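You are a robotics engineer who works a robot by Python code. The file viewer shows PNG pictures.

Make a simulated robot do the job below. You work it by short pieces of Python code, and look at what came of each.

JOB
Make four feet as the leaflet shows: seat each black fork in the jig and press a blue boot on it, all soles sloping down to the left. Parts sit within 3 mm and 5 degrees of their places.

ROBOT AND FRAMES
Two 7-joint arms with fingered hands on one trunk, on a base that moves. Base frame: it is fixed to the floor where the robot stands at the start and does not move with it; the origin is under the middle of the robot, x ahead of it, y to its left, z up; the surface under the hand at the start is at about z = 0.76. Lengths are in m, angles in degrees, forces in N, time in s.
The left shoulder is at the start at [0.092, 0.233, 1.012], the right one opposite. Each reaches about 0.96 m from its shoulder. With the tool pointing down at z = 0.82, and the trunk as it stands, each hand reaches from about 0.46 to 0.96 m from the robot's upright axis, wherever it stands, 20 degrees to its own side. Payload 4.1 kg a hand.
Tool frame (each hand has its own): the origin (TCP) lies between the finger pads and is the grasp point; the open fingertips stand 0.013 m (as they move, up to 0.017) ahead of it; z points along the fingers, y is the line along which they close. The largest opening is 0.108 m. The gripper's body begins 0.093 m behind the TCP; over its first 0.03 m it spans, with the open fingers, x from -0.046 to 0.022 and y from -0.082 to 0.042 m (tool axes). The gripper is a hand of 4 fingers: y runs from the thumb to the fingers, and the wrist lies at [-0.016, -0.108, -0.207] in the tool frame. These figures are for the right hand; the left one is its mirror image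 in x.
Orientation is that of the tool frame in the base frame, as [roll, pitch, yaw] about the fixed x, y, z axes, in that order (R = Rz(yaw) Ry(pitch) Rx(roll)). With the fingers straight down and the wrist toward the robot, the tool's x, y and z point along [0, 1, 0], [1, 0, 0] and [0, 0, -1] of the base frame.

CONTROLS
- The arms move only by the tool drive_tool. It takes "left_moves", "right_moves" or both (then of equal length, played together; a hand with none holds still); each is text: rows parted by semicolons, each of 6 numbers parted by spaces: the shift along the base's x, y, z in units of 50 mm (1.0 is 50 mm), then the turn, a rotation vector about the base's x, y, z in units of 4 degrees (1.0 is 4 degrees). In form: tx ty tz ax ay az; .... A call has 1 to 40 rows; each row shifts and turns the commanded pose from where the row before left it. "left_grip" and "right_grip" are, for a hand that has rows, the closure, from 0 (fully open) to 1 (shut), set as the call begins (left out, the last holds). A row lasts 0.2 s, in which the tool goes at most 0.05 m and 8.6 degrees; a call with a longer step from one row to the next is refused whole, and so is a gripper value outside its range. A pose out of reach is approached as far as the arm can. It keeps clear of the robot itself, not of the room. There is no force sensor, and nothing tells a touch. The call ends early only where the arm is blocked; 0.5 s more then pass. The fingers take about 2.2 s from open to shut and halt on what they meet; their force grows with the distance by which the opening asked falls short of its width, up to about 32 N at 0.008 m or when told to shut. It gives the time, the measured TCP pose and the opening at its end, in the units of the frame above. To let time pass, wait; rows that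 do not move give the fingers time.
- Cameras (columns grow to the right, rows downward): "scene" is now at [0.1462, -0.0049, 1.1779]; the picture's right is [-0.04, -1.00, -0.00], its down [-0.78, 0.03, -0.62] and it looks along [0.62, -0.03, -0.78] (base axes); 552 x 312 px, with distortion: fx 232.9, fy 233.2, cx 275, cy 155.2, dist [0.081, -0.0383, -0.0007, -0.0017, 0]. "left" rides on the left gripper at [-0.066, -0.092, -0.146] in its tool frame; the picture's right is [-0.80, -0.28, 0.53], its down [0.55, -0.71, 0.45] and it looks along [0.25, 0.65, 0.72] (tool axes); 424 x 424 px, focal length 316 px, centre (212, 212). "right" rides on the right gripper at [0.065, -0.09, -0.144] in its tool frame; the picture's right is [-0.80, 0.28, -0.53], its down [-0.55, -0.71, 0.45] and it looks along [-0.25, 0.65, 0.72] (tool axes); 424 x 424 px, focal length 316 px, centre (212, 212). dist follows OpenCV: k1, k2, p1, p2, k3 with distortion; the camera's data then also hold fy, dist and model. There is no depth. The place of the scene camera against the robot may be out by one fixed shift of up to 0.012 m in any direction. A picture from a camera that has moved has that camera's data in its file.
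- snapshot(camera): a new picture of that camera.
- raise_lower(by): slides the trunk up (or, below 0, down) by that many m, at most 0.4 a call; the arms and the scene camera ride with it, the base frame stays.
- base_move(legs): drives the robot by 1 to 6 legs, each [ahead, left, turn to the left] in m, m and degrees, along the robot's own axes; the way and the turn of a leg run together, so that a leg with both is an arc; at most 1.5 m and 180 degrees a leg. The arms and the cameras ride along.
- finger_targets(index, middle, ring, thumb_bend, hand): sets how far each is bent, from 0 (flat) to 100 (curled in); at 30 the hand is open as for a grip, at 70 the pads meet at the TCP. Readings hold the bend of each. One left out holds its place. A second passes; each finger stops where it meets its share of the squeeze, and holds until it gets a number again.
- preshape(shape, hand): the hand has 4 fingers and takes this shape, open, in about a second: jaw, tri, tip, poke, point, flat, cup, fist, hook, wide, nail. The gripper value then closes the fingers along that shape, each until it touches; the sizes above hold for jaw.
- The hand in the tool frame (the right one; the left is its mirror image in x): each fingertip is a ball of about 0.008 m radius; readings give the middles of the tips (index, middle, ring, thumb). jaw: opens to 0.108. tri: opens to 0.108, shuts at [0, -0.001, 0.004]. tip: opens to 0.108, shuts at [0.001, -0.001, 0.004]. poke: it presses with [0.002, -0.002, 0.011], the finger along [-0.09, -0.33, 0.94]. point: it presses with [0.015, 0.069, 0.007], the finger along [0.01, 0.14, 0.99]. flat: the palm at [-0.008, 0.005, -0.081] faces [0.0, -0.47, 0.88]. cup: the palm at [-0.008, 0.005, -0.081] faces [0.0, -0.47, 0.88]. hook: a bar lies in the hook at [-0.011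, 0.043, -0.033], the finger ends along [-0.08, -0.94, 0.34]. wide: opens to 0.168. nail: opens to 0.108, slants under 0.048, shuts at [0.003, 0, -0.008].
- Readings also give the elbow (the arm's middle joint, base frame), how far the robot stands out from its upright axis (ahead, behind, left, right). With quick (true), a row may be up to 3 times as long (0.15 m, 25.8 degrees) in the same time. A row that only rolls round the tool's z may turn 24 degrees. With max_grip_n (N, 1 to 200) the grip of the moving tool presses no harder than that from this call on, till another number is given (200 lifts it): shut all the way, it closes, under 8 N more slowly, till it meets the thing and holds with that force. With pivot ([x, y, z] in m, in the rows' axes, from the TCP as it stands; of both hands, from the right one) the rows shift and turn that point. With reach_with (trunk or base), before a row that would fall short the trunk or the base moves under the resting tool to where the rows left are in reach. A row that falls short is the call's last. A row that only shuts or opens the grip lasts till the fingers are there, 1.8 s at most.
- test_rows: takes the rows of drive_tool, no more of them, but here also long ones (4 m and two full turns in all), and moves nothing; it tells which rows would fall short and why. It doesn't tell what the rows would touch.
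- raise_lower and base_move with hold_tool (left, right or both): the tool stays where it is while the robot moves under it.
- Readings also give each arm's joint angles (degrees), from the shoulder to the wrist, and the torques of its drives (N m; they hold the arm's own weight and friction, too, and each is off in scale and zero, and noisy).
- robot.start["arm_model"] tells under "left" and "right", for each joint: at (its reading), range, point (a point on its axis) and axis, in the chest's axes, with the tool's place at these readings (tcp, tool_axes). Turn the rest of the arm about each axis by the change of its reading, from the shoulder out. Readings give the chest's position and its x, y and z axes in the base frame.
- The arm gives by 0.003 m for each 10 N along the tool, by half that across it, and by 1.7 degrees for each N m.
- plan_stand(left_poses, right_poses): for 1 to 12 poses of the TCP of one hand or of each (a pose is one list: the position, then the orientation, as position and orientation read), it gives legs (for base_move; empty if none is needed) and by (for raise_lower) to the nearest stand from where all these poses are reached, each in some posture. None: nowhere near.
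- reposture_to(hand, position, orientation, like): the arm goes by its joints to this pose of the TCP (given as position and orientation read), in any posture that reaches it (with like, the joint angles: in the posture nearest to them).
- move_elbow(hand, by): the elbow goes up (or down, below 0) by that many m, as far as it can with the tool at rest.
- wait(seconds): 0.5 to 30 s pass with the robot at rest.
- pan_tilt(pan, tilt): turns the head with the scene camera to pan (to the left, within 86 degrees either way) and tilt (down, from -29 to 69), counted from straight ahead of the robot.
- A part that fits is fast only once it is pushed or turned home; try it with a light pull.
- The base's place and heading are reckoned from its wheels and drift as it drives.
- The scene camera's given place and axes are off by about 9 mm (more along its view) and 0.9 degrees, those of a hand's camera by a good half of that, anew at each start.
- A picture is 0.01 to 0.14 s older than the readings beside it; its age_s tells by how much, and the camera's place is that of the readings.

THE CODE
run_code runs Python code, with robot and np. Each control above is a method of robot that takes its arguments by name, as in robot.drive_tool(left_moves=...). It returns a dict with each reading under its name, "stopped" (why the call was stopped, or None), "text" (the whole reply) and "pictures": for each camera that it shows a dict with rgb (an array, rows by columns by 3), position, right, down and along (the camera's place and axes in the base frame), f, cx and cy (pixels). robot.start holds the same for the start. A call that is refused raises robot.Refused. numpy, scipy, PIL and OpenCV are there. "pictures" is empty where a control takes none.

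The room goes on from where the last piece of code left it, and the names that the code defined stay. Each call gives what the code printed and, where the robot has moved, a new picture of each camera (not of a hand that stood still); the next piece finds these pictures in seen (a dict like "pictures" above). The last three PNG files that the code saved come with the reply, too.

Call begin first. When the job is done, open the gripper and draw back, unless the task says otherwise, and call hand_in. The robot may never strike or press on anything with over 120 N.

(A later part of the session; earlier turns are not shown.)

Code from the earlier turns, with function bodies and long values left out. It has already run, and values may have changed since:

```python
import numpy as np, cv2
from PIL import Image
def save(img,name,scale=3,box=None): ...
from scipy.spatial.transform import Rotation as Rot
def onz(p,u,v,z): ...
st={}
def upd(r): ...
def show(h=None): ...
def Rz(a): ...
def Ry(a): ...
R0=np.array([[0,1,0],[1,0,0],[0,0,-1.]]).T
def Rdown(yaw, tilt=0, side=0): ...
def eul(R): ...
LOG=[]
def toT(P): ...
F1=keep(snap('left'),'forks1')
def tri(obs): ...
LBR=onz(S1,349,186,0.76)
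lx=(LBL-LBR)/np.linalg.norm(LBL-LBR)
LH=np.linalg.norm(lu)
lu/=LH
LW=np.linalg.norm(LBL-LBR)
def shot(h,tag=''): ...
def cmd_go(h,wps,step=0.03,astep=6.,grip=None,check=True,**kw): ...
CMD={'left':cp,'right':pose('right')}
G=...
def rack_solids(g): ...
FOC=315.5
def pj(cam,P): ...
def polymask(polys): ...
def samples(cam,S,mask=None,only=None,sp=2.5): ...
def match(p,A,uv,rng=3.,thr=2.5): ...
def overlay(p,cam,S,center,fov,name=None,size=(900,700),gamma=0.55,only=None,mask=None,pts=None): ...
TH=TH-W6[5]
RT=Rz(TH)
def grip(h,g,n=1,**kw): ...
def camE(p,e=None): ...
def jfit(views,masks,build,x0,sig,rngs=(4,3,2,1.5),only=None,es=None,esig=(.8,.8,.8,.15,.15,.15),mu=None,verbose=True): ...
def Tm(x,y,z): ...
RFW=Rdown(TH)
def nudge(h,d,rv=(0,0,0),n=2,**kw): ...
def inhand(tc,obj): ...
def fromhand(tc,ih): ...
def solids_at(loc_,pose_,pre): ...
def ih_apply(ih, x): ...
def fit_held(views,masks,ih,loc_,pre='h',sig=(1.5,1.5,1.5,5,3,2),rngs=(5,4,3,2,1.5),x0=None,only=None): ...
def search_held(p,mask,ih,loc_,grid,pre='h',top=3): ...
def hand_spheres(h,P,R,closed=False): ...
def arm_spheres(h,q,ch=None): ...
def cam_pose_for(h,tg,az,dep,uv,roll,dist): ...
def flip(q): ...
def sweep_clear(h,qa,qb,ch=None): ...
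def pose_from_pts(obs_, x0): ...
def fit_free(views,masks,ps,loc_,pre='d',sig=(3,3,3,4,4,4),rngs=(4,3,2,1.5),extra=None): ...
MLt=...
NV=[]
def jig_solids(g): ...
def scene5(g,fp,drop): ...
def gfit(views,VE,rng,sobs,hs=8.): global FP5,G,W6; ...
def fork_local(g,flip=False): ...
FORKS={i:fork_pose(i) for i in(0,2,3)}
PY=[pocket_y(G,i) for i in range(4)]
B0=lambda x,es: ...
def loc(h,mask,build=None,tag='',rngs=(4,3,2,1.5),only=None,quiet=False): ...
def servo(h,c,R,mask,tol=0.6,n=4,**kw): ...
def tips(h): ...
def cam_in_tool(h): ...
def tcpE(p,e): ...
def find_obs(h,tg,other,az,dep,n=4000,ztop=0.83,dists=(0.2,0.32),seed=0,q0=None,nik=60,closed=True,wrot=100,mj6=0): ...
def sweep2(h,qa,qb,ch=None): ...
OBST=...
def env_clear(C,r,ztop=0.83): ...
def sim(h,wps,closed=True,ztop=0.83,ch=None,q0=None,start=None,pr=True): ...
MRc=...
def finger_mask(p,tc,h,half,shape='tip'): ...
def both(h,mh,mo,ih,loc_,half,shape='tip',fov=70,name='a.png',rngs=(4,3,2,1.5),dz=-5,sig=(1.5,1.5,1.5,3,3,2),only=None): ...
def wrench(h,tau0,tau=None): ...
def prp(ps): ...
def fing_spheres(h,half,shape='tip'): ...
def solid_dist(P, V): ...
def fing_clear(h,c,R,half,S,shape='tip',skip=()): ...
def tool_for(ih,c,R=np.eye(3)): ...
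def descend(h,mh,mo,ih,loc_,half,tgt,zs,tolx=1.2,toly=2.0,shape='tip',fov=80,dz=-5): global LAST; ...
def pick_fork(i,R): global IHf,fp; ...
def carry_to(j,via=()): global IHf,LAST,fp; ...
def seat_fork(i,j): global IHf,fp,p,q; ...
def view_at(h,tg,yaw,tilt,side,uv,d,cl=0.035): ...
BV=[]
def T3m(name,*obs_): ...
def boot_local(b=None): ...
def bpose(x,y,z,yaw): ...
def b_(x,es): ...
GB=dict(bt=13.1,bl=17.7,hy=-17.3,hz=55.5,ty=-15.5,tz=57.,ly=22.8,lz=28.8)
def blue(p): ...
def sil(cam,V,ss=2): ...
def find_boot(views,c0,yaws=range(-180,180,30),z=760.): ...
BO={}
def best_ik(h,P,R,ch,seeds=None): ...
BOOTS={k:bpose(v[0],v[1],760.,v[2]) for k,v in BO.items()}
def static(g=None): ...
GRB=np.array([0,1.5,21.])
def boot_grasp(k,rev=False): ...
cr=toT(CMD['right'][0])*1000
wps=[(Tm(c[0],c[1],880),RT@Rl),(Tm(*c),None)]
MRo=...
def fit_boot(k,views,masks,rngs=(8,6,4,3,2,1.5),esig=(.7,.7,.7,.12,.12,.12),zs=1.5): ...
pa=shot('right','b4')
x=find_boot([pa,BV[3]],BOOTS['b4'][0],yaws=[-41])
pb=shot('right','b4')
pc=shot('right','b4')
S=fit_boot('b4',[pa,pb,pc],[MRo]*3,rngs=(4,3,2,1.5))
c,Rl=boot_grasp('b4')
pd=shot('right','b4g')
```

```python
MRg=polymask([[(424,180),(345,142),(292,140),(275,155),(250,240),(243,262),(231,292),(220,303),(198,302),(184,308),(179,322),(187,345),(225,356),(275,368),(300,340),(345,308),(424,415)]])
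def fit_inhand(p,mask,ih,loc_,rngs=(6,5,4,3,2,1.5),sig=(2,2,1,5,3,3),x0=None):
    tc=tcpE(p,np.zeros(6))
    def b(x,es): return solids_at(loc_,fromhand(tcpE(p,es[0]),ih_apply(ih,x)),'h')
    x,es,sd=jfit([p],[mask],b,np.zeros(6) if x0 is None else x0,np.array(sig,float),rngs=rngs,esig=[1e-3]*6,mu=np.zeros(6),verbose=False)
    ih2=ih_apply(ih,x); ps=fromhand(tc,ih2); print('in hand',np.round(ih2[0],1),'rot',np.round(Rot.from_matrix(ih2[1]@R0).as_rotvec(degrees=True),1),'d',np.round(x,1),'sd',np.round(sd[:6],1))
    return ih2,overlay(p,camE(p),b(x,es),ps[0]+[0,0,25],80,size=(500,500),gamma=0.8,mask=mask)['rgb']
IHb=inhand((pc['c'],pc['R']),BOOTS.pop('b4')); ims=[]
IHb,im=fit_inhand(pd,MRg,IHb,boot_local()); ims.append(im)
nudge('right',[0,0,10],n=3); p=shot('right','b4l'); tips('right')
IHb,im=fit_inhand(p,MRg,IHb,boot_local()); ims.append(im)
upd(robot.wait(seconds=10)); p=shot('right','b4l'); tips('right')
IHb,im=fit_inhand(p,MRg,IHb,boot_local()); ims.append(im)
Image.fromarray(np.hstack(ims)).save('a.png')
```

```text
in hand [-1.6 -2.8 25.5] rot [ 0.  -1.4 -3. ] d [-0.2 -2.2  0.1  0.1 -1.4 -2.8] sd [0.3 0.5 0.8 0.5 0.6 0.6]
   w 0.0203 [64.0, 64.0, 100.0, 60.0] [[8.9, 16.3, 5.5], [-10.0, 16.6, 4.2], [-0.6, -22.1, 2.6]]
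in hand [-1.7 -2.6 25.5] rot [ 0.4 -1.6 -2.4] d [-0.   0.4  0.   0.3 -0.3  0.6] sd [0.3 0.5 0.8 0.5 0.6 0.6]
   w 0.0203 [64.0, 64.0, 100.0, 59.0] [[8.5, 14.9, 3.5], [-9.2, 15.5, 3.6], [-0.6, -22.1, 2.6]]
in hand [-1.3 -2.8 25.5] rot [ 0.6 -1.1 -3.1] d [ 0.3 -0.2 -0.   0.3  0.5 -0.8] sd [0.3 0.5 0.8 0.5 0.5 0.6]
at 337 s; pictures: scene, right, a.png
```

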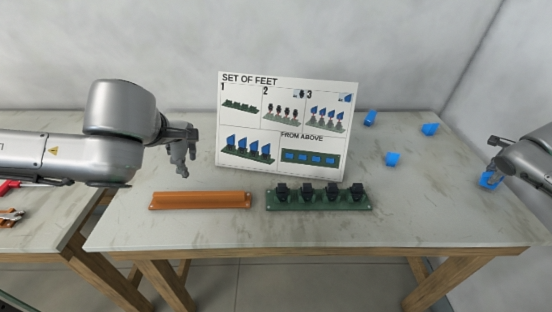

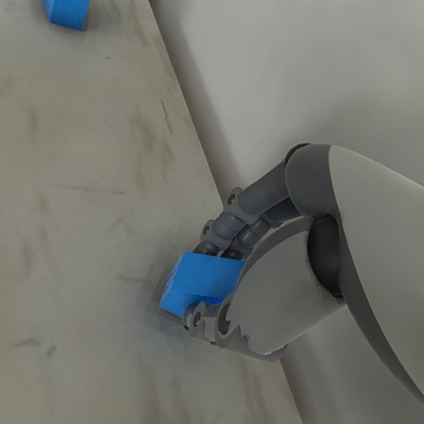

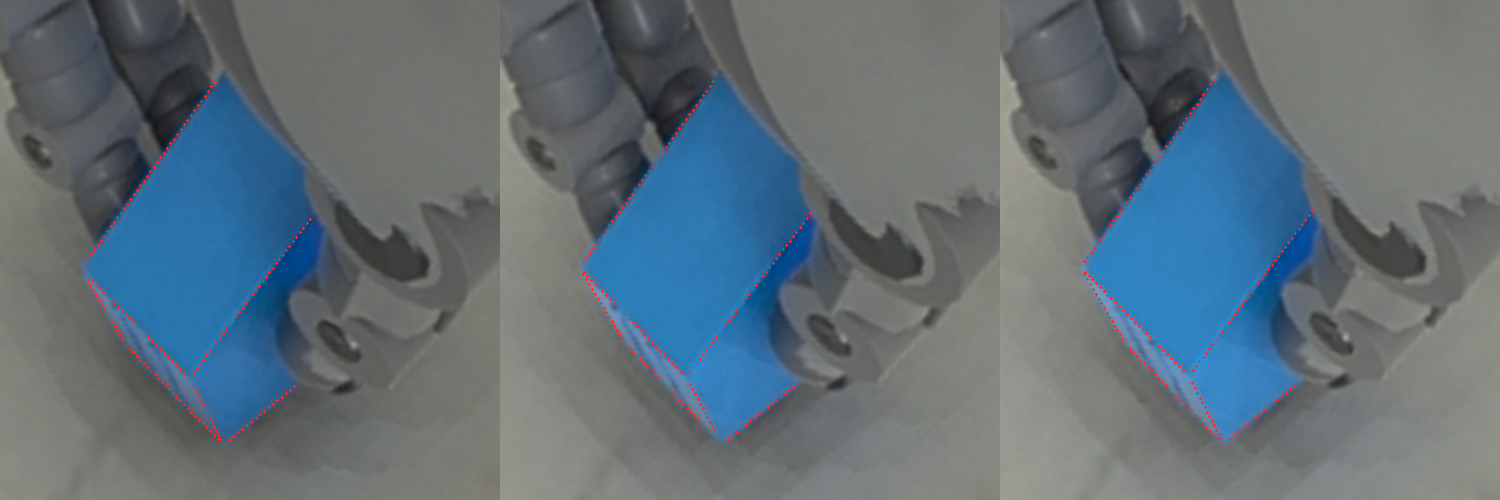

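```python
CMD['right']=(Tm(*tcpE(p,np.zeros(6))[0]),RT@tcpE(p,np.zeros(6))[1])
cr=toT(CMD['right'][0])*1000
cmd_go('right',[(Tm(cr[0],cr[1]+10,880),None),(Tm(10,-220,900),RFW)],step=0.018,astep=4); tips('right'); show('right')
oth=[hand_spheres('right',Tm(0,PY[3],z),RFW,True) for z in(830,890)]
OB=find_obs('left',Tm(0,PY[3],825),oth,(-88,-74),(10,28),ztop=0.835,n=15000,dists=(0.22,0.3),seed=2,nik=100,q0=[38,57,-29,69,135,-68,-56])
```

```text
right T [   8.2 -221.3  903. ] err [-1.8 -1.3  3. ] [ 0.1  -0.3  -0.13] w 0.0194
   w 0.0194 [64.0, 63.0, 100.0, 60.0] [[8.6, 15.1, 5.3], [-8.9, 17.1, 3.6], [-0.6, -22.1, 2.6]]
right [0.4602, -0.2734, 0.903] [179.7, -0.1, 100.1] w 0.0194 q [30.1, 69.0, -26.6, 126.9, 49.2, -79.0, 52.7] elb [0.1298, -0.5525, 1.0166]
base [-0.1881, -0.021, 9.2] chest [-0.1829, -0.0182, 1.1185] out [0.659, 0.289, 0.605, 0.658] t 342.5
327 cands
[0.084 0.008 0.858] [146. -19.  24.] [ 49.  26. -59. 100.  28. -29.  10.] [-76.  19. 363. 119.  50.] 0.243
[ 0.045 -0.014  0.895] [128.  15.  12.] [ 58.  33. -59.  94. 129. -13. -47.] [-79.  23. 343. 313.  15.] 0.273
[ 0.084 -0.004  0.87 ] [150. -11.  15.] [ 56.  27. -57.  97.  59. -32.  -8.] [-82.  26. 360. 162.  41.] 0.256
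[ 0.041 -0.005  0.891] [140.   9.  13.] [ 55.  31. -56. 100.  82. -24. -10.] [-79.  27. 328. 268.  23.] 0.283
[0.081 0.004 0.863] [145. -16.  16.] [ 49.  25. -52.  99.  54. -31. -14.] [-80.  20. 351. 149.  47.] 0.256
at 342 s; pictures: scene, right
```

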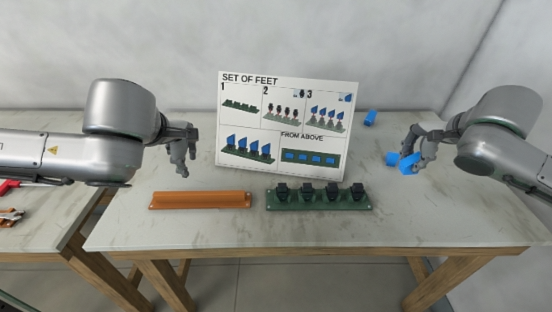

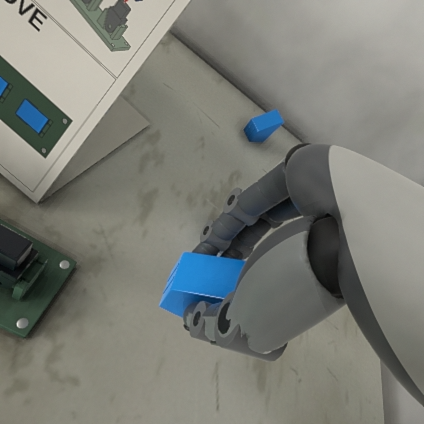

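```python
def draw_leaf(p_):
    cam=camE(p_,p_.get('e')); im=cv2.resize(p_['rgb'],None,fx=1.5,fy=1.5,interpolation=cv2.INTER_CUBIC)
    C=[LBR,LBR+lx*LW,LBR+lx*LW+lu*LH,LBR+lu*LH]
    for a,b in zip(C,C[1:]+C[:1]):
        for t in np.linspace(0,1,80):
            P=toT(a*(1-t)+b*t)*1000
            if (P-cam[0])@cam[1][:,2]>20:
                uv=pj(cam,P)[0]*1.5
                if np.abs(uv).max()<2000: cv2.circle(im,(int(uv[0]),int(uv[1])),1,(255,0,0),-1)
    return im
RB=[p_ for p_ in LOG if p_.get('hand')=='right' and p_['tag']=='seated']
Image.fromarray(np.hstack([draw_leaf(RB[0]),draw_leaf(NV[8])])).save('a.png')
Image.fromarray(np.hstack([draw_leaf(F1),draw_leaf(NV[1])])).save('b.png')
```

```text
at 342 s; pictures: a.png, b.png
```

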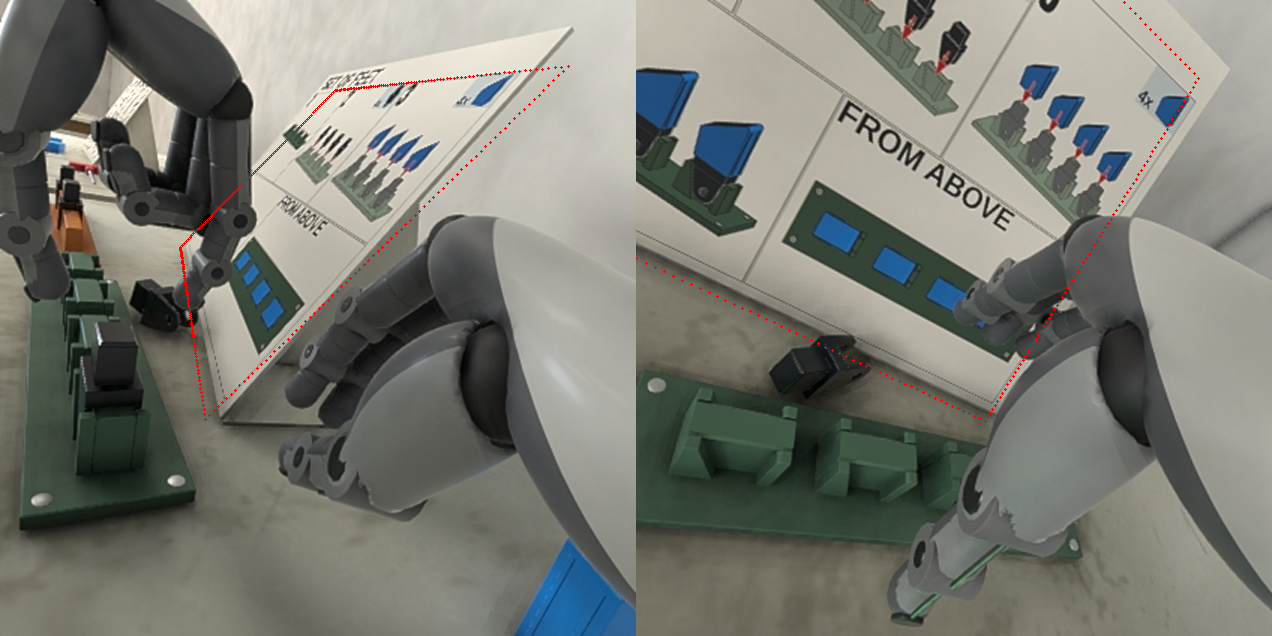

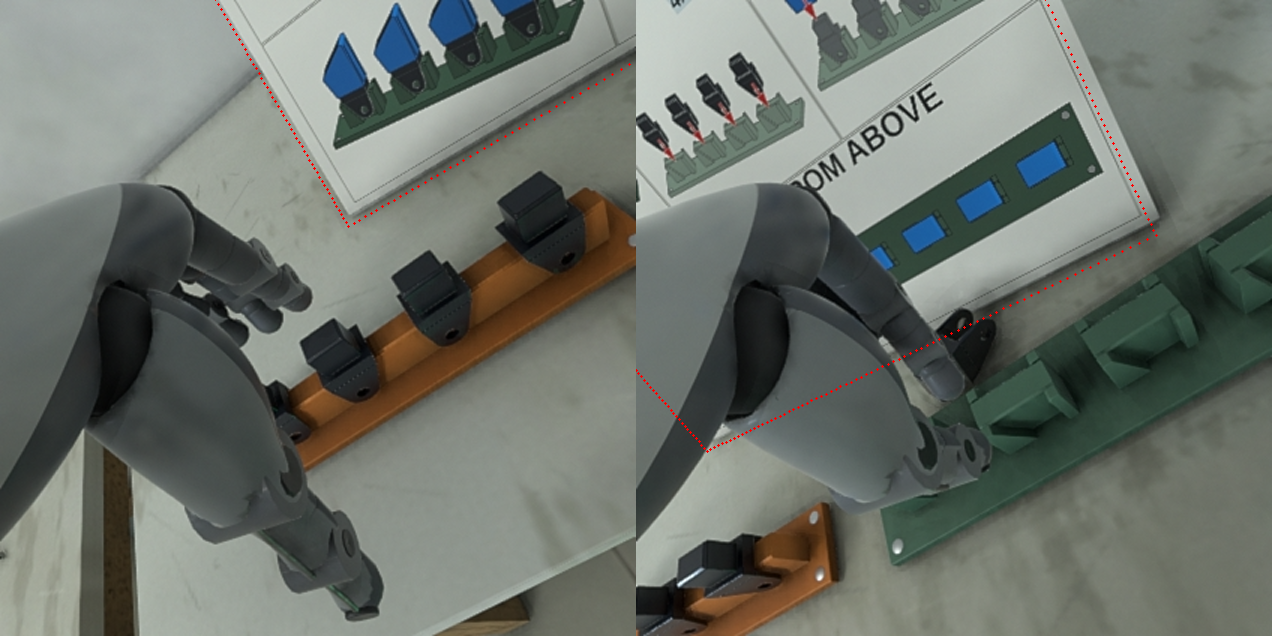

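```python
def cd(p_):
    cam=camE(p_,p_.get('e')); return dict(position=cam[0],right=cam[1][:,0],down=cam[1][:,1],along=cam[1][:,2],f=FOC,cx=211.5,cy=211.5)
TRc=tri([(cd(RB[0]),(571/1.5,28/1.5)),(cd(NV[8]),((1230-636)/1.5,68/1.5))]); BRc=tri([(cd(RB[0]),(217/1.5,418/1.5)),(cd(NV[1]),((1160-636)/1.5,216/1.5))]); BLc=onz(cd(F1),350/1.5,216/1.5,763)
print(TRc,BRc,BLc)
LBR=Tm(*BRc); LBL=Tm(*BLc); LTR=Tm(*TRc); lx=(LBL-LBR)*[1,1,0]; LW=np.linalg.norm(lx); lx/=LW; lu=LTR-LBR; lu-=lx*(lu@lx); LH=np.linalg.norm(lu); lu/=LH; print(LW,LH,RT.T@lu)
OB=find_obs('left',Tm(0,PY[3],825),oth,(-88,-70),(12,28),ztop=0.835,n=20000,dists=(0.24,0.3),seed=3,nik=150,q0=[38,57,-29,69,135,-68,-56],mj6=28)
```

```text
[ 215.8353 -115.6986 1025.1297] [ 65.5438 -88.0883 766.3681] [147.0781 325.5796 763.    ]
0.42162652619812313 0.300505419261215 [ 0.4989 -0.0983  0.8611]
527 cands
[0.062 0.003 0.868] [149.  -3.  24.] [ 52.  28. -58. 103.  42. -33.  16.] [-74.  27. 357. 186.  34.] 0.258
[ 0.074 -0.002  0.874] [149. -12.  15.] [ 53.  26. -54. 100.  56. -35.  -9.] [-79.  25. 351. 171.  44.] 0.259
[ 0.085 -0.005  0.879] [150. -15.  12.] [ 55.  25. -52.  97.  61. -37. -17.] [-83.  27. 359. 159.  46.] 0.26
[0.08  0.005 0.872] [153. -11.  12.] [ 56.  26. -54.  98.  63. -39. -13.] [-83.  27. 345. 157.  42.] 0.268
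[0.081 0.015 0.875] [156. -20.  19.] [ 53.  25. -55. 103.  39. -44.  -1.] [-76.  27. 350. 119.  51.] 0.259
at 342 s; pictures: none, as the robot has not moved
```

```python
PoL,RoL=OB[1][:2]
wps=[(Tm(10,200,930),Rdown(TH-55)),(PoL+RT@[-0.02,0.06,0.04],RoL),(PoL,RoL)]
sim('left',wps,ztop=0.835)
grip('left',0.85)
cmd_go('left',wps[:2],step=0.025); show('left')
cmd_go('left',wps[2:],step=0.015); show('left')
p=loc('left',MLt)
```

```text
seg hand clr 0.080 arm clr 0.238 err 0.0000 j6 -72..-49 [ 80.  60. -78. 123.  70. -49.  35.]
  seg hand clr 0.057 arm clr 0.136 err 0.0000 j6 -41..-17 [ 67.  45. -75. 110.  46. -17.  19.]
  seg hand clr 0.033 arm clr 0.096 err 0.0000 j6 -17..-16 [ 66.  34. -76.  99.  44. -16.  17.]
left T [ 52.7  56.2 914.3] err [-0.9 -1.4  0.2] [0.05 0.04 0.19] w 0.0166
left [0.4547, 0.0076, 0.9143] [148.9, -12.2, 25.5] w 0.0166 q [65.9, 45.0, -74.1, 110.9, 44.2, -18.2, 19.6] elb [0.1579, 0.4608, 1.0459]
base [-0.1881, -0.021, 9.2] chest [-0.1814, -0.0193, 1.119] out [0.672, 0.289, 0.485, 0.659] t 347.7
left T [ 71.4  -4.  873.3] err [-2.2 -1.6 -0.8] [0.14 0.06 0.32] w 0.0166
left [0.4838, -0.0483, 0.8733] [149.0, -12.2, 25.6] w 0.0166 q [64.9, 34.2, -74.6, 100.1, 41.9, -17.7, 17.9] elb [0.1862, 0.4072, 1.0103]
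base [-0.1881, -0.021, 9.2] chest [-0.1813, -0.0196, 1.119] out [0.694, 0.289, 0.42, 0.659] t 349.2
left seen at [ 73.6  -4.7 873.2] vs cmd [-0.  -2.3 -0.9] [0.18 0.27 0.3 ] e [ 0.2 -0.3  1.3  0.1  0.1  0. ]
at 349 s; pictures: scene, left
```

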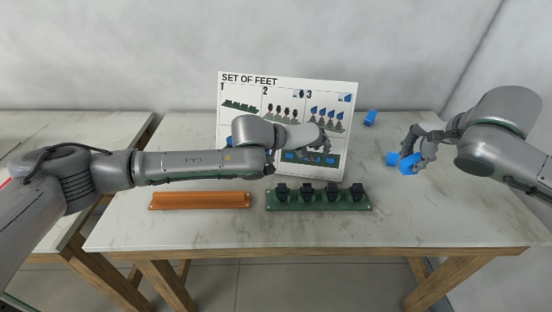

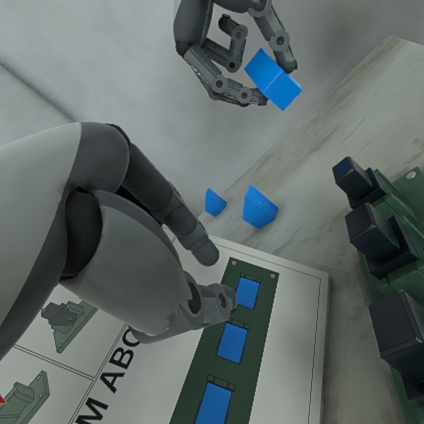

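```python
w1=[(Tm(-15,-95,905),Rdown(TH+55))]; w2=[(Tm(-15,-95,905),Rdown(TH+10)),(Tm(-15,-95,905),Rdown(TH+5,0,62))]
q1=sim('right',w1,ztop=0.835); sim('right',w2,ztop=0.835,q0=q1,start=w1[-1])
Lh=hand_spheres('left',*CMD['left'],True)
for w in w1+w2:
    C,r=hand_spheres('right',*w,True); print((np.linalg.norm(C[:,None]-Lh[0][None],axis=2)-r[:,None]-Lh[1][None]).min())
```

```text
seg hand clr 0.053 arm clr 0.105 err 0.0000 j6 -75..-69 [ 40.  64. -31. 125.  79. -70.   3.]
  seg hand clr 0.055 arm clr 0.129 err 0.0000 j6 -89..-72 [ 38.  57. -35. 134.  45. -89.  56.]
  seg hand clr 0.033 arm clr 0.040 err 0.0000 j6 -82..-55 [ 12.  48.  -3. 121.  85. -55.  46.]
0.005591821635772029
0.027043544614658924
0.05525055686953838
at 349 s; pictures: none, as the robot has not moved
```

```python
w1=[(Tm(-25,-140,895),Rdown(TH+60))]; w2=[(Tm(-20,-120,900),Rdown(TH+10)),(Tm(-20,-95,905),Rdown(TH+5,0,62))]
for w in w1+w2:
    C,r=hand_spheres('right',*w,True); print((np.linalg.norm(C[:,None]-Lh[0][None],axis=2)-r[:,None]-Lh[1][None]).min())
cmd_go('right',w1,step=0.02,astep=4); tips('right'); sR=shot('right','side'); sL=shot('left','side')
ps=fromhand(tcpE(sR,np.zeros(6)),IHb); overlay(sL,camE(sL),solids_at(boot_local(),ps,'h'),ps[0]+ps[1][:,2]*25,100,'a.png',size=(800,800),gamma=0.8)
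cmd_go('right',w2,step=0.02,astep=4); tips('right'); uR=shot('right','under'); uL=shot('left','under')
ps=fromhand(tcpE(uR,np.zeros(6)),IHb); vU=overlay(uL,camE(uL),None,ps[0]+ps[1][:,2]*10,80,'b.png',size=(800,800),gamma=0.6)
```

```text
0.04540373483703283
0.05125248089189237
0.05828030548479171
right T [ -25.7 -140.1  897.8] err [-0.7 -0.1  2.8] [ 0.21 -0.24 -0.03] w 0.0199
   w 0.0199 [64.0, 63.0, 100.0, 60.0] [[10.2, 15.3, 4.9], [-8.9, 17.1, 3.6], [-0.6, -22.1, 2.6]]
right T [-19.8 -97.3 910. ] err [ 0.2 -2.3  5. ] [ 0.29  0.12 -0.25] w 0.0199
   w 0.0199 [64.0, 63.0, 100.0, 60.0] [[8.9, 15.7, 5.4], [-8.9, 17.1, 3.6], [-1.0, -20.9, 3.5]]
at 359 s; pictures: scene, right, a.png, b.png
```

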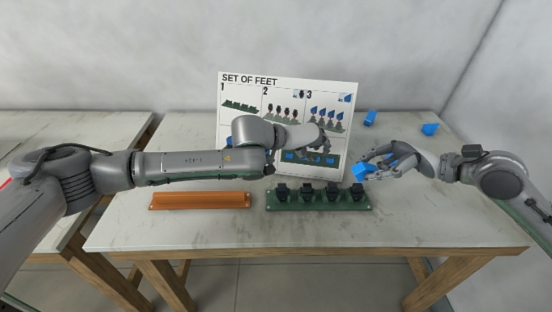

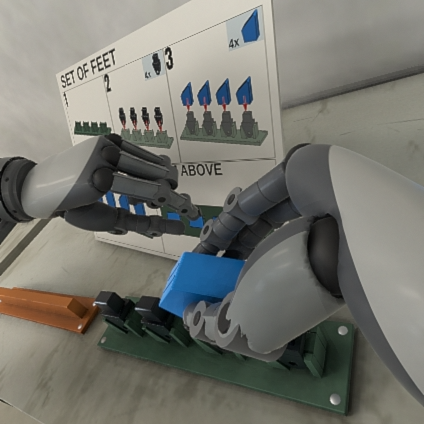

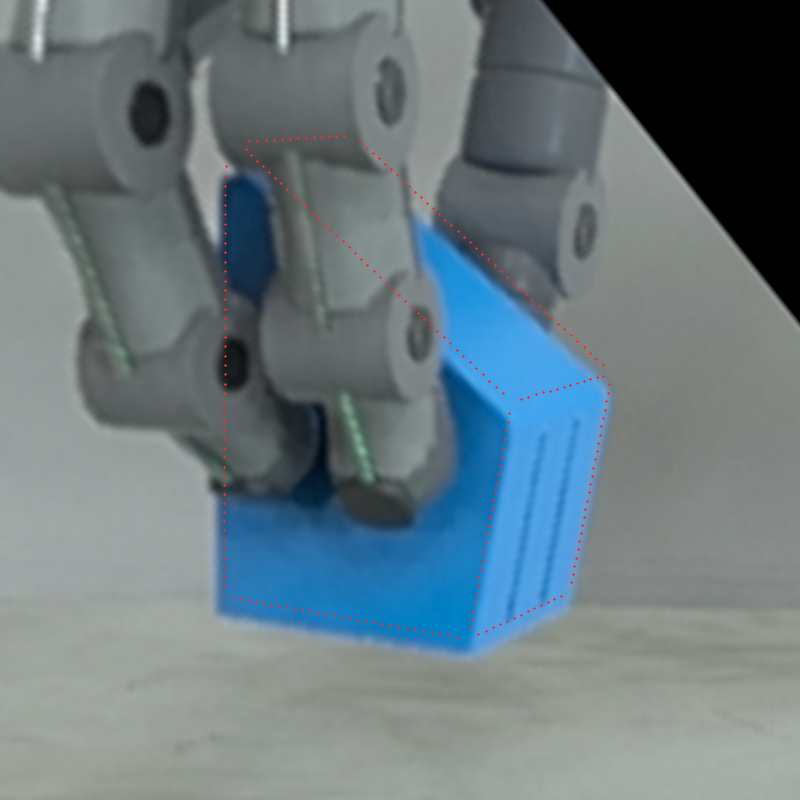

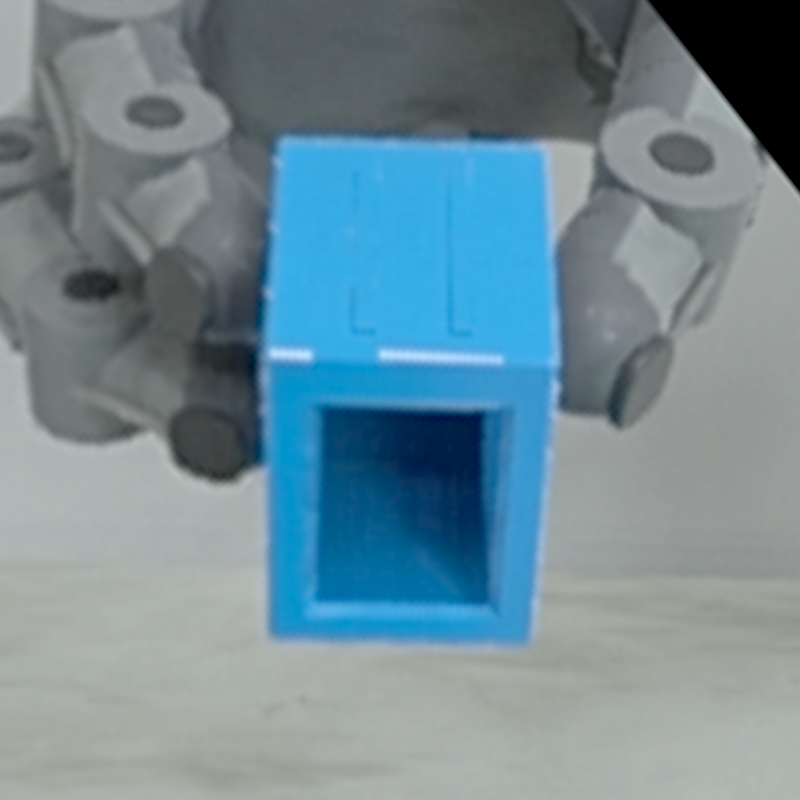

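```python
Hh=cv2.getPerspectiveTransform(np.float32([(268,358),(555,362),(533,643),(270,638)]),np.float32([(13.1,17.7),(-13.1,17.7),(-13.1,-17.7),(13.1,-17.7)]))
print(cv2.perspectiveTransform(np.float32([[(303,399),(517,403),(503,618),(305,614),(320,407),(500,410),(490,606),(316,602)]]),Hh)[0])
def notblue(p_,grow=2):
    return ~(cv2.dilate(blue(p_).astype(np.uint8),np.ones((2*grow+1,)*2))>0)
def sidemask(q_,tc,half=11):
    return MLt|finger_mask(q_,tc,'right',half,'tri')
ms=sidemask(sL,tcpE(sR,np.zeros(6))); mu_=MLt.copy()
uvs=pj(camE(uL),tri([(vU,(410,500))]*1) if False else ps[0][None])[0]; cv2.circle(mu_.view(np.uint8),(int(uvs[0]),int(uvs[1])),1,1,-1)
BK=['bt','bl','hy','hz','ly','lz']
def mkb(v): 
    b=dict(GB); b.update(zip(BK,v)); b['ty']=b['hy']+1.8; b['tz']=b['hz']+1.3; return b
def shape_fit(sets,rngs=(5,4,3,2,1.5)):
    # each set: (view, mask, initial pose); every view gets its own boot pose, the shape is shared
    global GB
    n=len(sets); z=np.r_[[GB[k] for k in BK],np.zeros(6*n)]; mu=z.copy(); sg=np.r_[[2.]*6,np.tile([2,2,2,1,1,1.],n)]
    def sol(z,i):
        x=z[6+6*i:12+6*i]; c,R=sets[i][2]; return solids_at(boot_local(mkb(z[:6])),(c+x[:3],Rot.from_rotvec(x[3:],degrees=True).as_matrix()@R),'h')
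    cams=[camE(s[0]) for s in sets]
    for rng in rngs:
        M=[match(s[0],*samples(cams[i],sol(z,i),s[1],sp=1.5),rng) for i,s in enumerate(sets)]
        def f(z):
            r=[]
            for i,(A,m,wt) in enumerate(M):
                V=sol(z,i)['hboot']; P=V[A[:,0].astype(int)]*(1-A[:,2:3])+V[A[:,1].astype(int)]*A[:,2:3]; r.append(((pj(cams[i],P)-m)*A[:,3:5]).sum(1)*wt)
            return np.concatenate(r)
        for it in range(3):
            r=f(z); J=np.array([(f(z+0.01*np.eye(len(z))[k])-r)/0.01 for k in range(len(z))]).T
            w=1/(1+(r/(0.15*rng+0.15))**2); H=J.T@(J*w[:,None])+np.diag(1/sg**2); z=z-np.linalg.solve(H,J.T@(w*r)+(z-mu)/sg**2)
    GB=mkb(z[:6]); print(np.round(z[:6],2),np.round(np.sqrt(np.diag(np.linalg.inv(H)))[:6],2)); print(np.round(z[6:].reshape(-1,6),1))
    return [overlay(s[0],cams[i],sol(z,i),sol(z,i)['hboot'].mean(0),80,size=(450,450),gamma=0.8,mask=s[1])['rgb'] for i,s in enumerate(sets)]
b4p=inhand((pc['c'],pc['R']),fromhand((pc['c'],pc['R']),IHb))
b4tab=bpose(55.6,-519.8,762.,-40.9)
sets=[(sL,ms,fromhand(tcpE(sR,np.zeros(6)),IHb)),(uL,mu_,fromhand(tcpE(uR,np.zeros(6)),IHb))]+[(p_,MRc,BOOTS['b3']) for p_ in BV]+[(p_,MRo,b4tab) for p_ in(pa,pb)]+[(BV[3],MRc,b4tab)]
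ims=shape_fit(sets)
Image.fromarray(np.vstack([np.hstack(ims[:3]),np.hstack(ims[6:9])])).save('a.png')
```

```text
[[  9.878   12.9498]
 [ -9.9024  12.8481]
 [ -9.9593 -14.3709]
 [  9.6092 -14.327 ]
 [  8.2954  12.0281]
 [ -8.3786  11.9884]
 [ -8.6053 -12.7866]
 [  8.5278 -12.6782]]
[ 13.15  18.22 -17.37  55.92  23.46  28.57] [0.05 0.12 0.33 0.35 0.2  0.27]
[[ 0.5  0.1 -2.   0.3  0.2  0.4]
 [-1.   2.4  0.5 -0.2  0.7  0.2]
 [-0.4 -2.9 -0.7 -0.4  0.7 -0.1]
 [-0.4 -1.1 -0.  -0.2  0.4 -0. ]
 [ 0.8  1.   1.  -0.1 -1.4 -0.3]
 [-0.6  1.   1.2  0.3  0.5  0.1]
 [-0.5  0.4  0.3  0.5  0.1 -0.1]
 [ 0.1 -0.9 -0.5  0.2  0.4 -0.2]
 [ 0.2 -1.5 -2.1  0.1  0.5 -0.1]]
at 359 s; pictures: a.png
```

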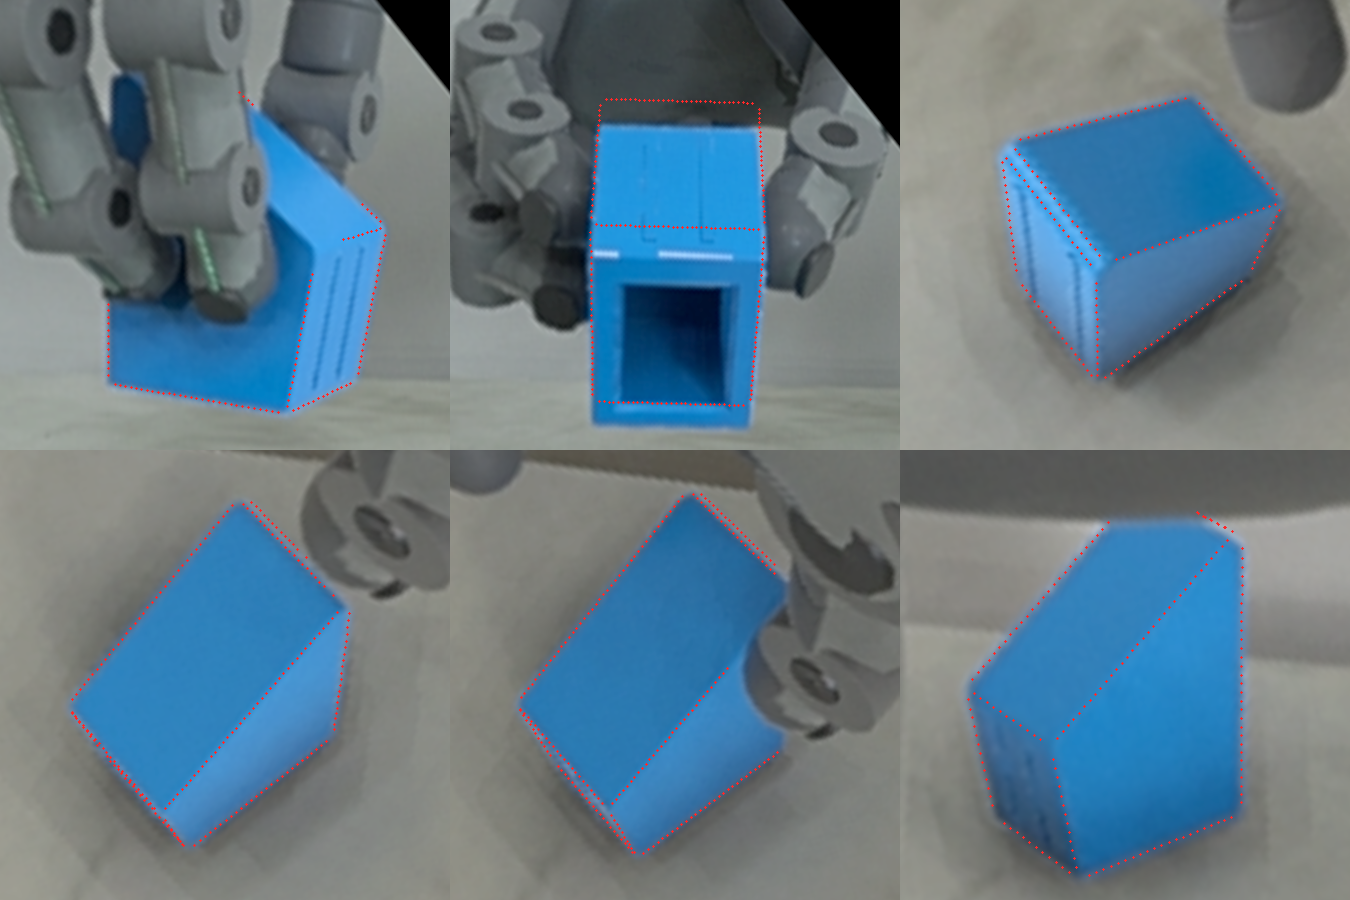

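```python
c_,R_=sets[1][2]; sets[1]=(uL,mu_,(c_+[-1,2,-4.5],R_))
ims=shape_fit(sets); Image.fromarray(np.hstack(ims[:2])).save('b.png')
cmd_go('right',[(Tm(-10,-120,905),RFW)],step=0.02,astep=4); tips('right')
p=shot('right','chk'); IHb,im=fit_inhand(p,MRg,IHb,boot_local())
SOCK=np.array([0,-0.5,0])
def boot_target(i,dz=0):
    c,R=FORKS[i]; return np.array([c[0],c[1],c[2]+G['fh']+dz])-SOCK
POCK={3:3,2:2,1:0,0:1}
tg=boot_target(3); ct,Rt=tool_for(IHb,tg); print(tg,ct,eul(Rt))
cmd_go('right',[(Tm(*(ct+[0,0,55])),RT@Rt),(Tm(*(ct+[0,0,36])),None)],step=0.01,astep=3)
p=loc('right',MRg|blue(shot('right')))
```

```text
[ 13.14  18.14 -17.35  55.97  23.49  28.57] [0.05 0.12 0.32 0.35 0.19 0.26]
[[ 0.5  0.4 -2.   0.4  0.3  0.4]
 [ 0.3 -0.1  0.4 -1.8  0.8  0.1]
 [-0.6 -2.9 -0.5 -0.4  0.8 -0.1]
 [-0.6 -1.1  0.1 -0.2  0.4 -0. ]
 [ 0.7  1.   1.1 -0.1 -1.5 -0.3]
 [-0.7  1.1  1.3  0.3  0.5  0.1]
 [-0.5  0.5  0.5  0.4  0.1 -0.1]
 [ 0.1 -0.9 -0.5  0.2  0.4 -0.2]
 [ 0.1 -1.3 -2.   0.1  0.5 -0.2]]
right T [ -10.8 -121.9  907.6] err [-0.8 -1.9  2.6] [-0.1  -0.2  -0.03] w 0.0199
   w 0.0199 [64.0, 63.0, 100.0, 60.0] [[8.9, 15.7, 5.4], [-8.9, 17.1, 3.6], [-1.0, -20.9, 3.5]]
in hand [-1.7 -2.9 25.5] rot [ 0.2 -3.3 -1.8] d [ 0.5 -0.2  0.1 -0.5 -2.2  1.4] sd [0.3 0.5 0.8 0.5 0.6 0.6]
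[  -0.7247 -102.9933  809.0608] [   2.0903 -102.8503  834.6462] [np.float64(179.87259867647384), np.float64(-3.2920664294941657), np.float64(88.22541692378506)]
right T [   2.6 -103.5  873.2] err [ 0.5 -0.7  2.6] [-0.1  -0.27 -0.07] w 0.0199
right seen at [   2.2 -103.1  872.5] vs cmd [ 0.1 -0.3  1.9] [-0.03 -0.11  0.1 ] e [-0.4  1.1 -0.4  0.1 -0.   0. ]
at 364 s; pictures: scene, right, b.png
```

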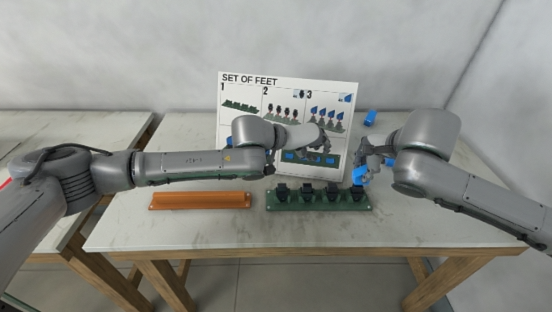

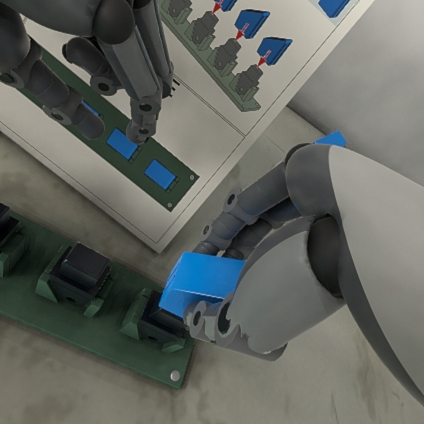

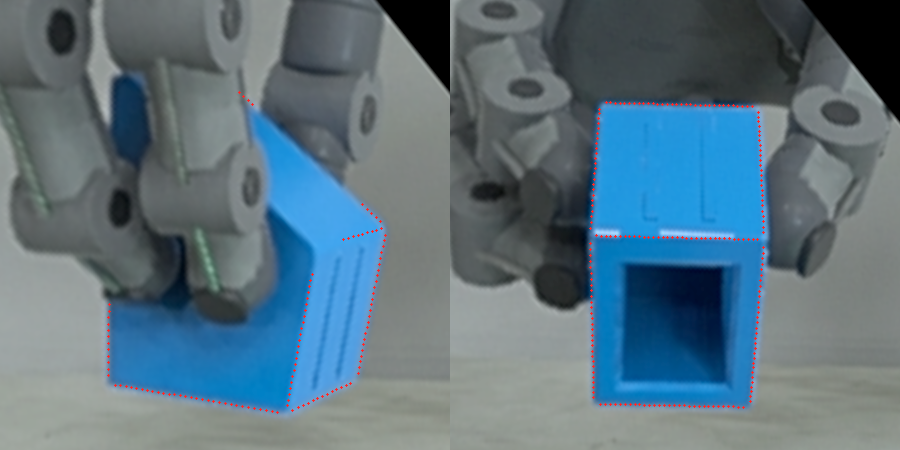

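```python
def both(h,mh,mo,ih,loc_,half,shape='tip',fov=70,name='a.png',rngs=(4,3,2,1.5),dz=-5,sig=(1.5,1.5,1.5,3,3,2),only=None):
    o='right' if h=='left' else 'left'
    p=shot(h,'both'); q=shot(o,'both')
    m2=mo|finger_mask(q,tcpE(p,np.zeros(6)),h,half,shape)
    ih2,fp,S=fit_held([p,q],[mh,m2],ih,loc_,rngs=rngs,sig=sig,only=lambda k:k[0]!='b' or k in SEATED)
    p['c'],p['R']=tcpE(p,p['e']); print('tcp',np.round(p['c'],1),'cmd',np.round(toT(CMD[h][0])*1000,1))
    a=overlay(p,camE(p,p['e']),S,fp[0]+[0,0,dz],fov,size=(650,750),mask=mh)['rgb']; b=overlay(q,camE(q,q['e']),S,fp[0]+[0,0,dz],fov,size=(650,750),mask=m2)['rgb']
    Image.fromarray(np.hstack([a,b])).save(name)
    return ih2,fp,p,q
SEATED=set()
MRg=polymask([[(424,180),(345,142),(292,140),(275,155),(228,185),(198,228),(190,250),(245,259),(231,292),(220,303),(198,302),(184,308),(179,322),(187,345),(225,356),(275,368),(300,340),(345,308),(424,415)]])
MRg&=~polymask([[(180,250),(244,256),(240,266),(180,260)]])
IHb,fp,p,q=both('right',MRg,MLt,IHb,boot_local(),11,'tri',fov=90,rngs=(5,4,3,2,1.5),dz=5); print(tg)
```

```text
fit n 2183 med 0.18 x [-0.53  0.43  0.46  0.53  0.7  -0.56] sd [0.21 0.24 0.42 0.32 0.56 0.4 ] 
  e [[-0.25  1.03 -0.55  0.14  0.06  0.03]
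 [ 0.03 -0.42  1.5   0.   -0.03 -0.02]]
part at [  -0.2 -103.6  846.4] rot [0.7 0.5 0.7] in hand [-2.  -2.7 26. ]
tcp [   2.4 -103.2  872.4] cmd [   2.1 -102.9  870.6]
[  -0.7247 -102.9933  809.0608]
at 364 s; pictures: a.png
```

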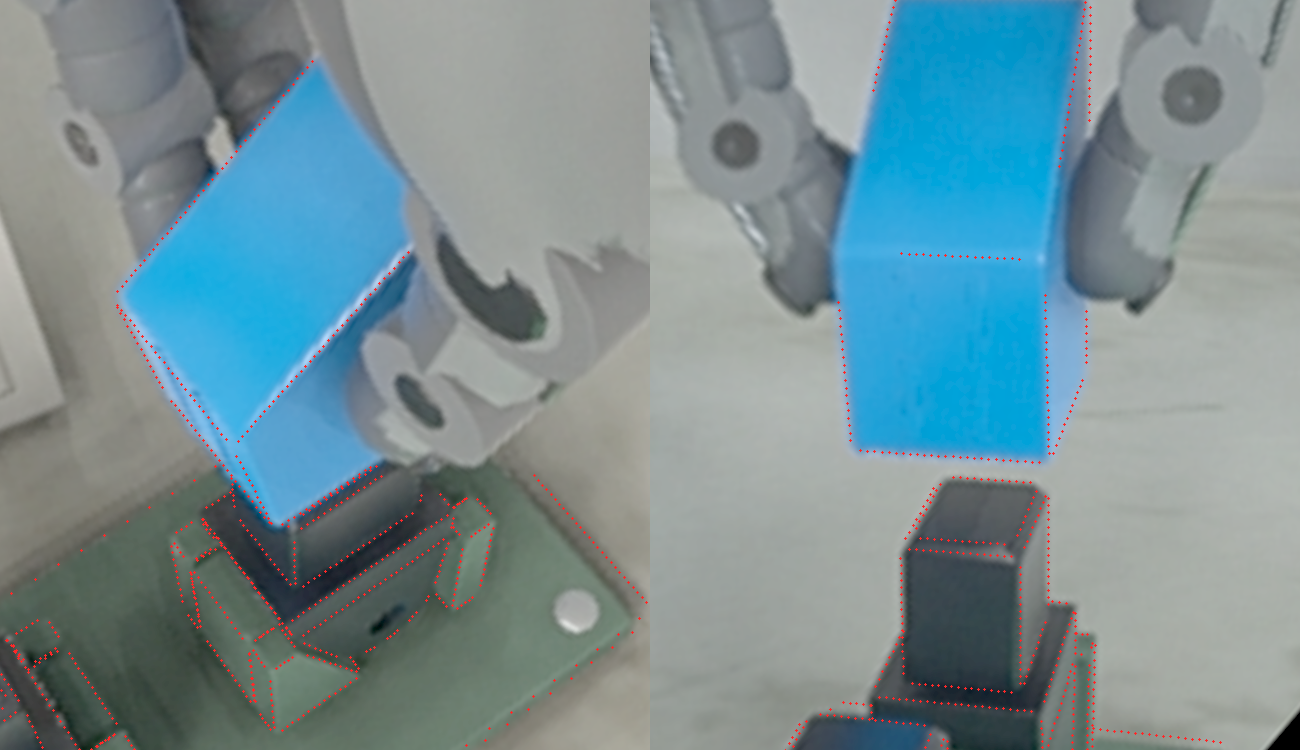

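```python
LAST=fp
IHb,fp,p,q=descend('right',MRg,MLt,IHb,boot_local(),11,tg[:2],[837,833,829,825],tolx=1.5,toly=1.5,shape='tri',fov=90,dz=5); tips('right')
```

```text
fit n 2177 med 0.17 x [-0.1   0.13  0.36  0.01  0.13 -0.13] sd [0.21 0.24 0.41 0.32 0.54 0.4 ] 
  e [[-1.09 -0.09 -0.56  0.08  0.09  0.07]
 [ 0.08 -0.45  1.42  0.08 -0.03 -0.01]]
part at [  -1.1 -102.8  836.9] rot [0.8 0.4 0.8] in hand [-2.  -2.5 26.3]
tcp [   1.3 -102.3  863.3] cmd [   1.7 -102.5  861.3]
  F [ 0.2  0.4 -0.5]
fit n 2120 med 0.17 x [-0.01  0.02  0.1   0.08  0.03 -0.  ] sd [0.22 0.24 0.41 0.32 0.54 0.4 ] 
  e [[-1.32  1.12 -0.47  0.16  0.07  0.04]
 [ 0.17 -0.41  1.34  0.08 -0.01 -0.01]]
part at [  -0.7 -103.6  832.7] rot [0.8 0.5 0.8] in hand [-2.  -2.6 26.4]
tcp [   1.7 -103.2  859.2] cmd [   2.  -102.6  857.4]
  F [-0.1  0.2  0.4]
fit n 2119 med 0.17 x [-0.02  0.04  0.05 -0.03 -0.   -0.02] sd [0.22 0.24 0.4  0.32 0.55 0.41] 
  e [[ 0.16 -0.95 -0.4   0.05 -0.    0.06]
 [ 0.15 -0.43  1.36  0.07 -0.02 -0.01]]
part at [  -0.7 -103.2  828.8] rot [0.8 0.5 0.8] in hand [-2.  -2.5 26.5]
tcp [   1.7 -102.8  855.4] cmd [   2.  -102.2  853.7]
  F [-1.6 -0.1  1.6]
fit n 2133 med 0.17 x [ 0.02 -0.04 -0.04 -0.01  0.02  0.05] sd [0.22 0.23 0.4  0.32 0.54 0.4 ] 
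  e [[-0.36  0.23 -0.29  0.11  0.04 -0.  ]
 [ 0.17 -0.42  1.35  0.09 -0.01  0.01]]
part at [  -0.8 -102.6  825.9] rot [0.9 0.6 0.8] in hand [-2.  -2.5 26.4]
tcp [   1.7 -102.2  852.4] cmd [   2.  -102.   849.9]
  F [-0.9  0.4  0.2]
   w 0.0199 [64.0, 63.0, 100.0, 60.0] [[9.4, 15.8, 4.0], [-8.9, 17.1, 3.6], [-1.0, -20.9, 3.5]]
at 368 s; pictures: scene, right, a.png
```

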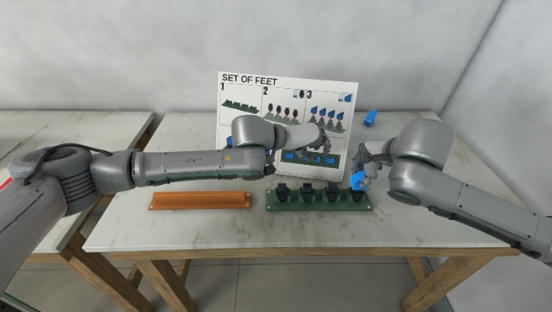

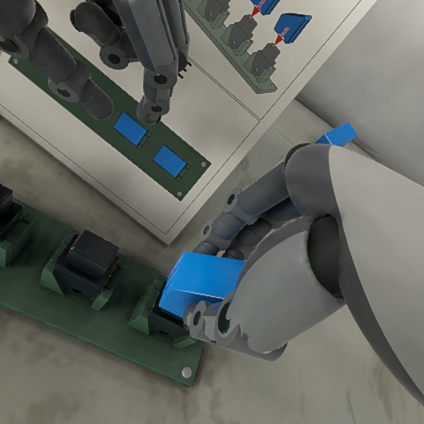

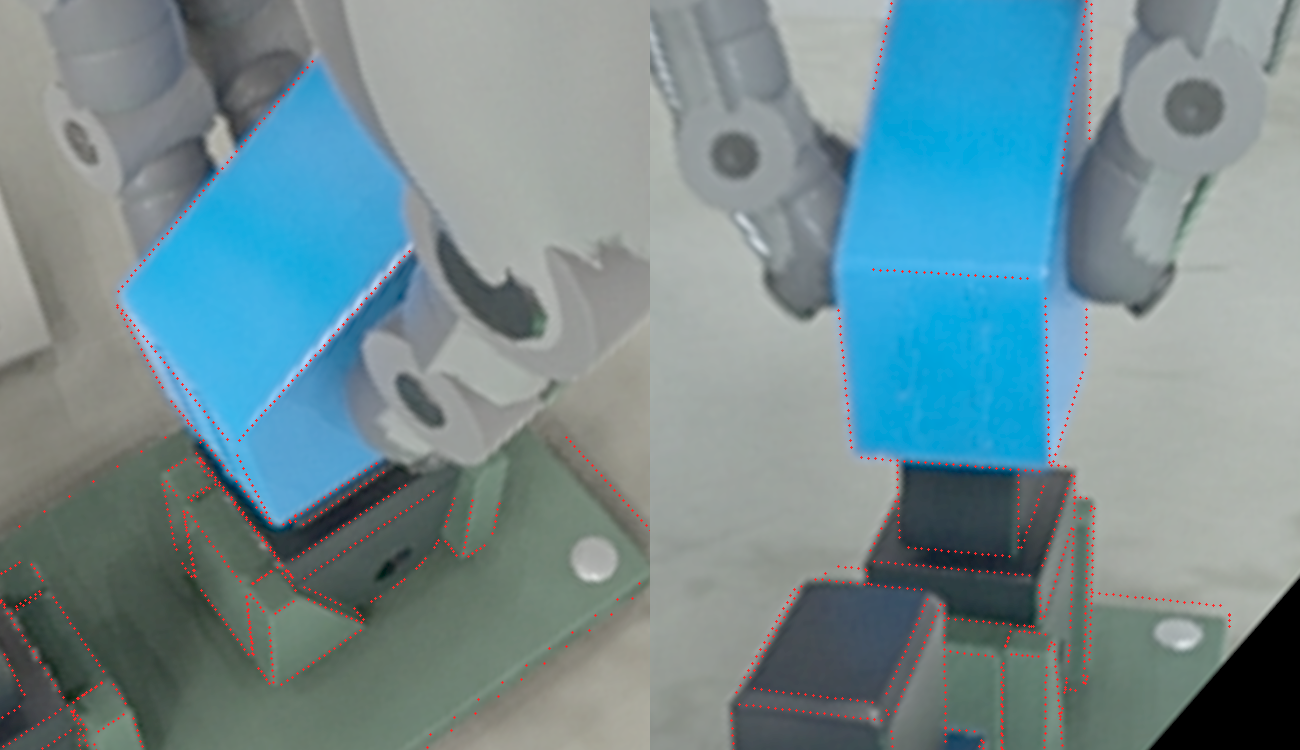

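```python
tauB=np.array(st['right_joint torques'])
def push(dz,dxy=(0,0),n=2):
    global IHb,fp,p,q
    nudge('right',[dxy[0],dxy[1],-dz],n=n); F=wrench('right',tauB)
    IHb,fp,p,q=both('right',MRg,MLt,IHb,boot_local(),11,'tri',fov=90,rngs=(3,2,1.5),dz=5); print('  F',F,'w',st['right_width']); return F
for k in range(5):
    F=push(3)
    if F[2]<-5: break
tips('right')
```

```text
fit n 1960 med 0.19 x [-0.1   0.18  0.45  0.22 -0.01 -0.02] sd [0.23 0.26 0.47 0.32 0.54 0.4 ] 
  e [[ 0.07  1.05 -0.84 -0.01  0.04  0.06]
 [ 0.18 -0.59  1.21  0.16 -0.01 -0.  ]]
part at [  -0.7 -104.4  822.3] rot [0.8 0.7 0.8] in hand [-2.1 -2.4 26.9]
tcp [   1.7 -103.9  849.2] cmd [   2.  -102.   846.9]
  F [-0.  -0.3  0.2] w 0.0199
fit n 2083 med 0.19 x [-0.1  -0.21 -0.58  0.1   0.55 -0.16] sd [0.22 0.24 0.41 0.32 0.53 0.4 ] 
  e [[ 0.12 -0.31 -0.43  0.11 -0.09  0.03]
 [ 0.24 -0.59  1.19  0.19 -0.01 -0.05]]
part at [  -0.4 -103.2  819.7] rot [1.4 0.8 0.9] in hand [-1.9 -2.7 26.3]
tcp [   2.3 -102.8  846.1] cmd [   2.  -102.   843.9]
  F [-0.   0.1  0.1] w 0.0199
fit n 2091 med 0.17 x [ 0.2  -0.11 -0.13 -0.22 -0.55  0.12] sd [0.22 0.23 0.4  0.32 0.54 0.41] 
  e [[-0.9  -0.23 -0.65  0.08  0.02  0.  ]
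 [ 0.18 -0.59  1.25  0.15 -0.01 -0.04]]
part at [  -0.3 -103.   816.3] rot [0.9 0.7 0.8] in hand [-2.  -2.7 26.2]
tcp [   2.4 -102.6  842.6] cmd [   2.  -102.   840.9]
  F [ 0.5 -0.1 -0.3] w 0.0199
fit n 2077 med 0.17 x [-0.09  0.26  0.31 -0.3  -0.15  0.  ] sd [0.22 0.24 0.41 0.32 0.53 0.41] 
  e [[-0.95 -0.51 -0.84  0.09  0.    0.03]
 [ 0.25 -0.55  1.19  0.17 -0.   -0.02]]
part at [  -0.9 -102.8  813.6] rot [0.7 0.4 0.7] in hand [-2.1 -2.3 26.5]
tcp [   1.3 -102.3  840.2] cmd [   2.  -102.   837.9]
  F [-0.8  0.1 -0. ] w 0.0199
fit n 2014 med 0.17 x [-0.   -0.03  0.    0.05 -0.32  0.14] sd [0.22 0.24 0.41 0.33 0.53 0.41] 
  e [[-0.08  0.48 -0.01  0.11  0.02  0.04]
 [ 0.17 -0.54  1.29  0.16 -0.02 -0.04]]
part at [  -0.9 -102.9  810. ] rot [0.5 0.3 0.7] in hand [-2.3 -2.4 26.5]
tcp [   1.4 -102.2  836.6] cmd [   2.  -102.   834.9]
  F [-1.4  0.3  0.5] w 0.0199
   w 0.0199 [64.0, 63.0, 100.0, 60.0] [[9.1, 16.3, 5.5], [-8.9, 17.1, 3.6], [-1.3, -21.8, 2.5]]
at 372 s; pictures: scene, right, a.png
```

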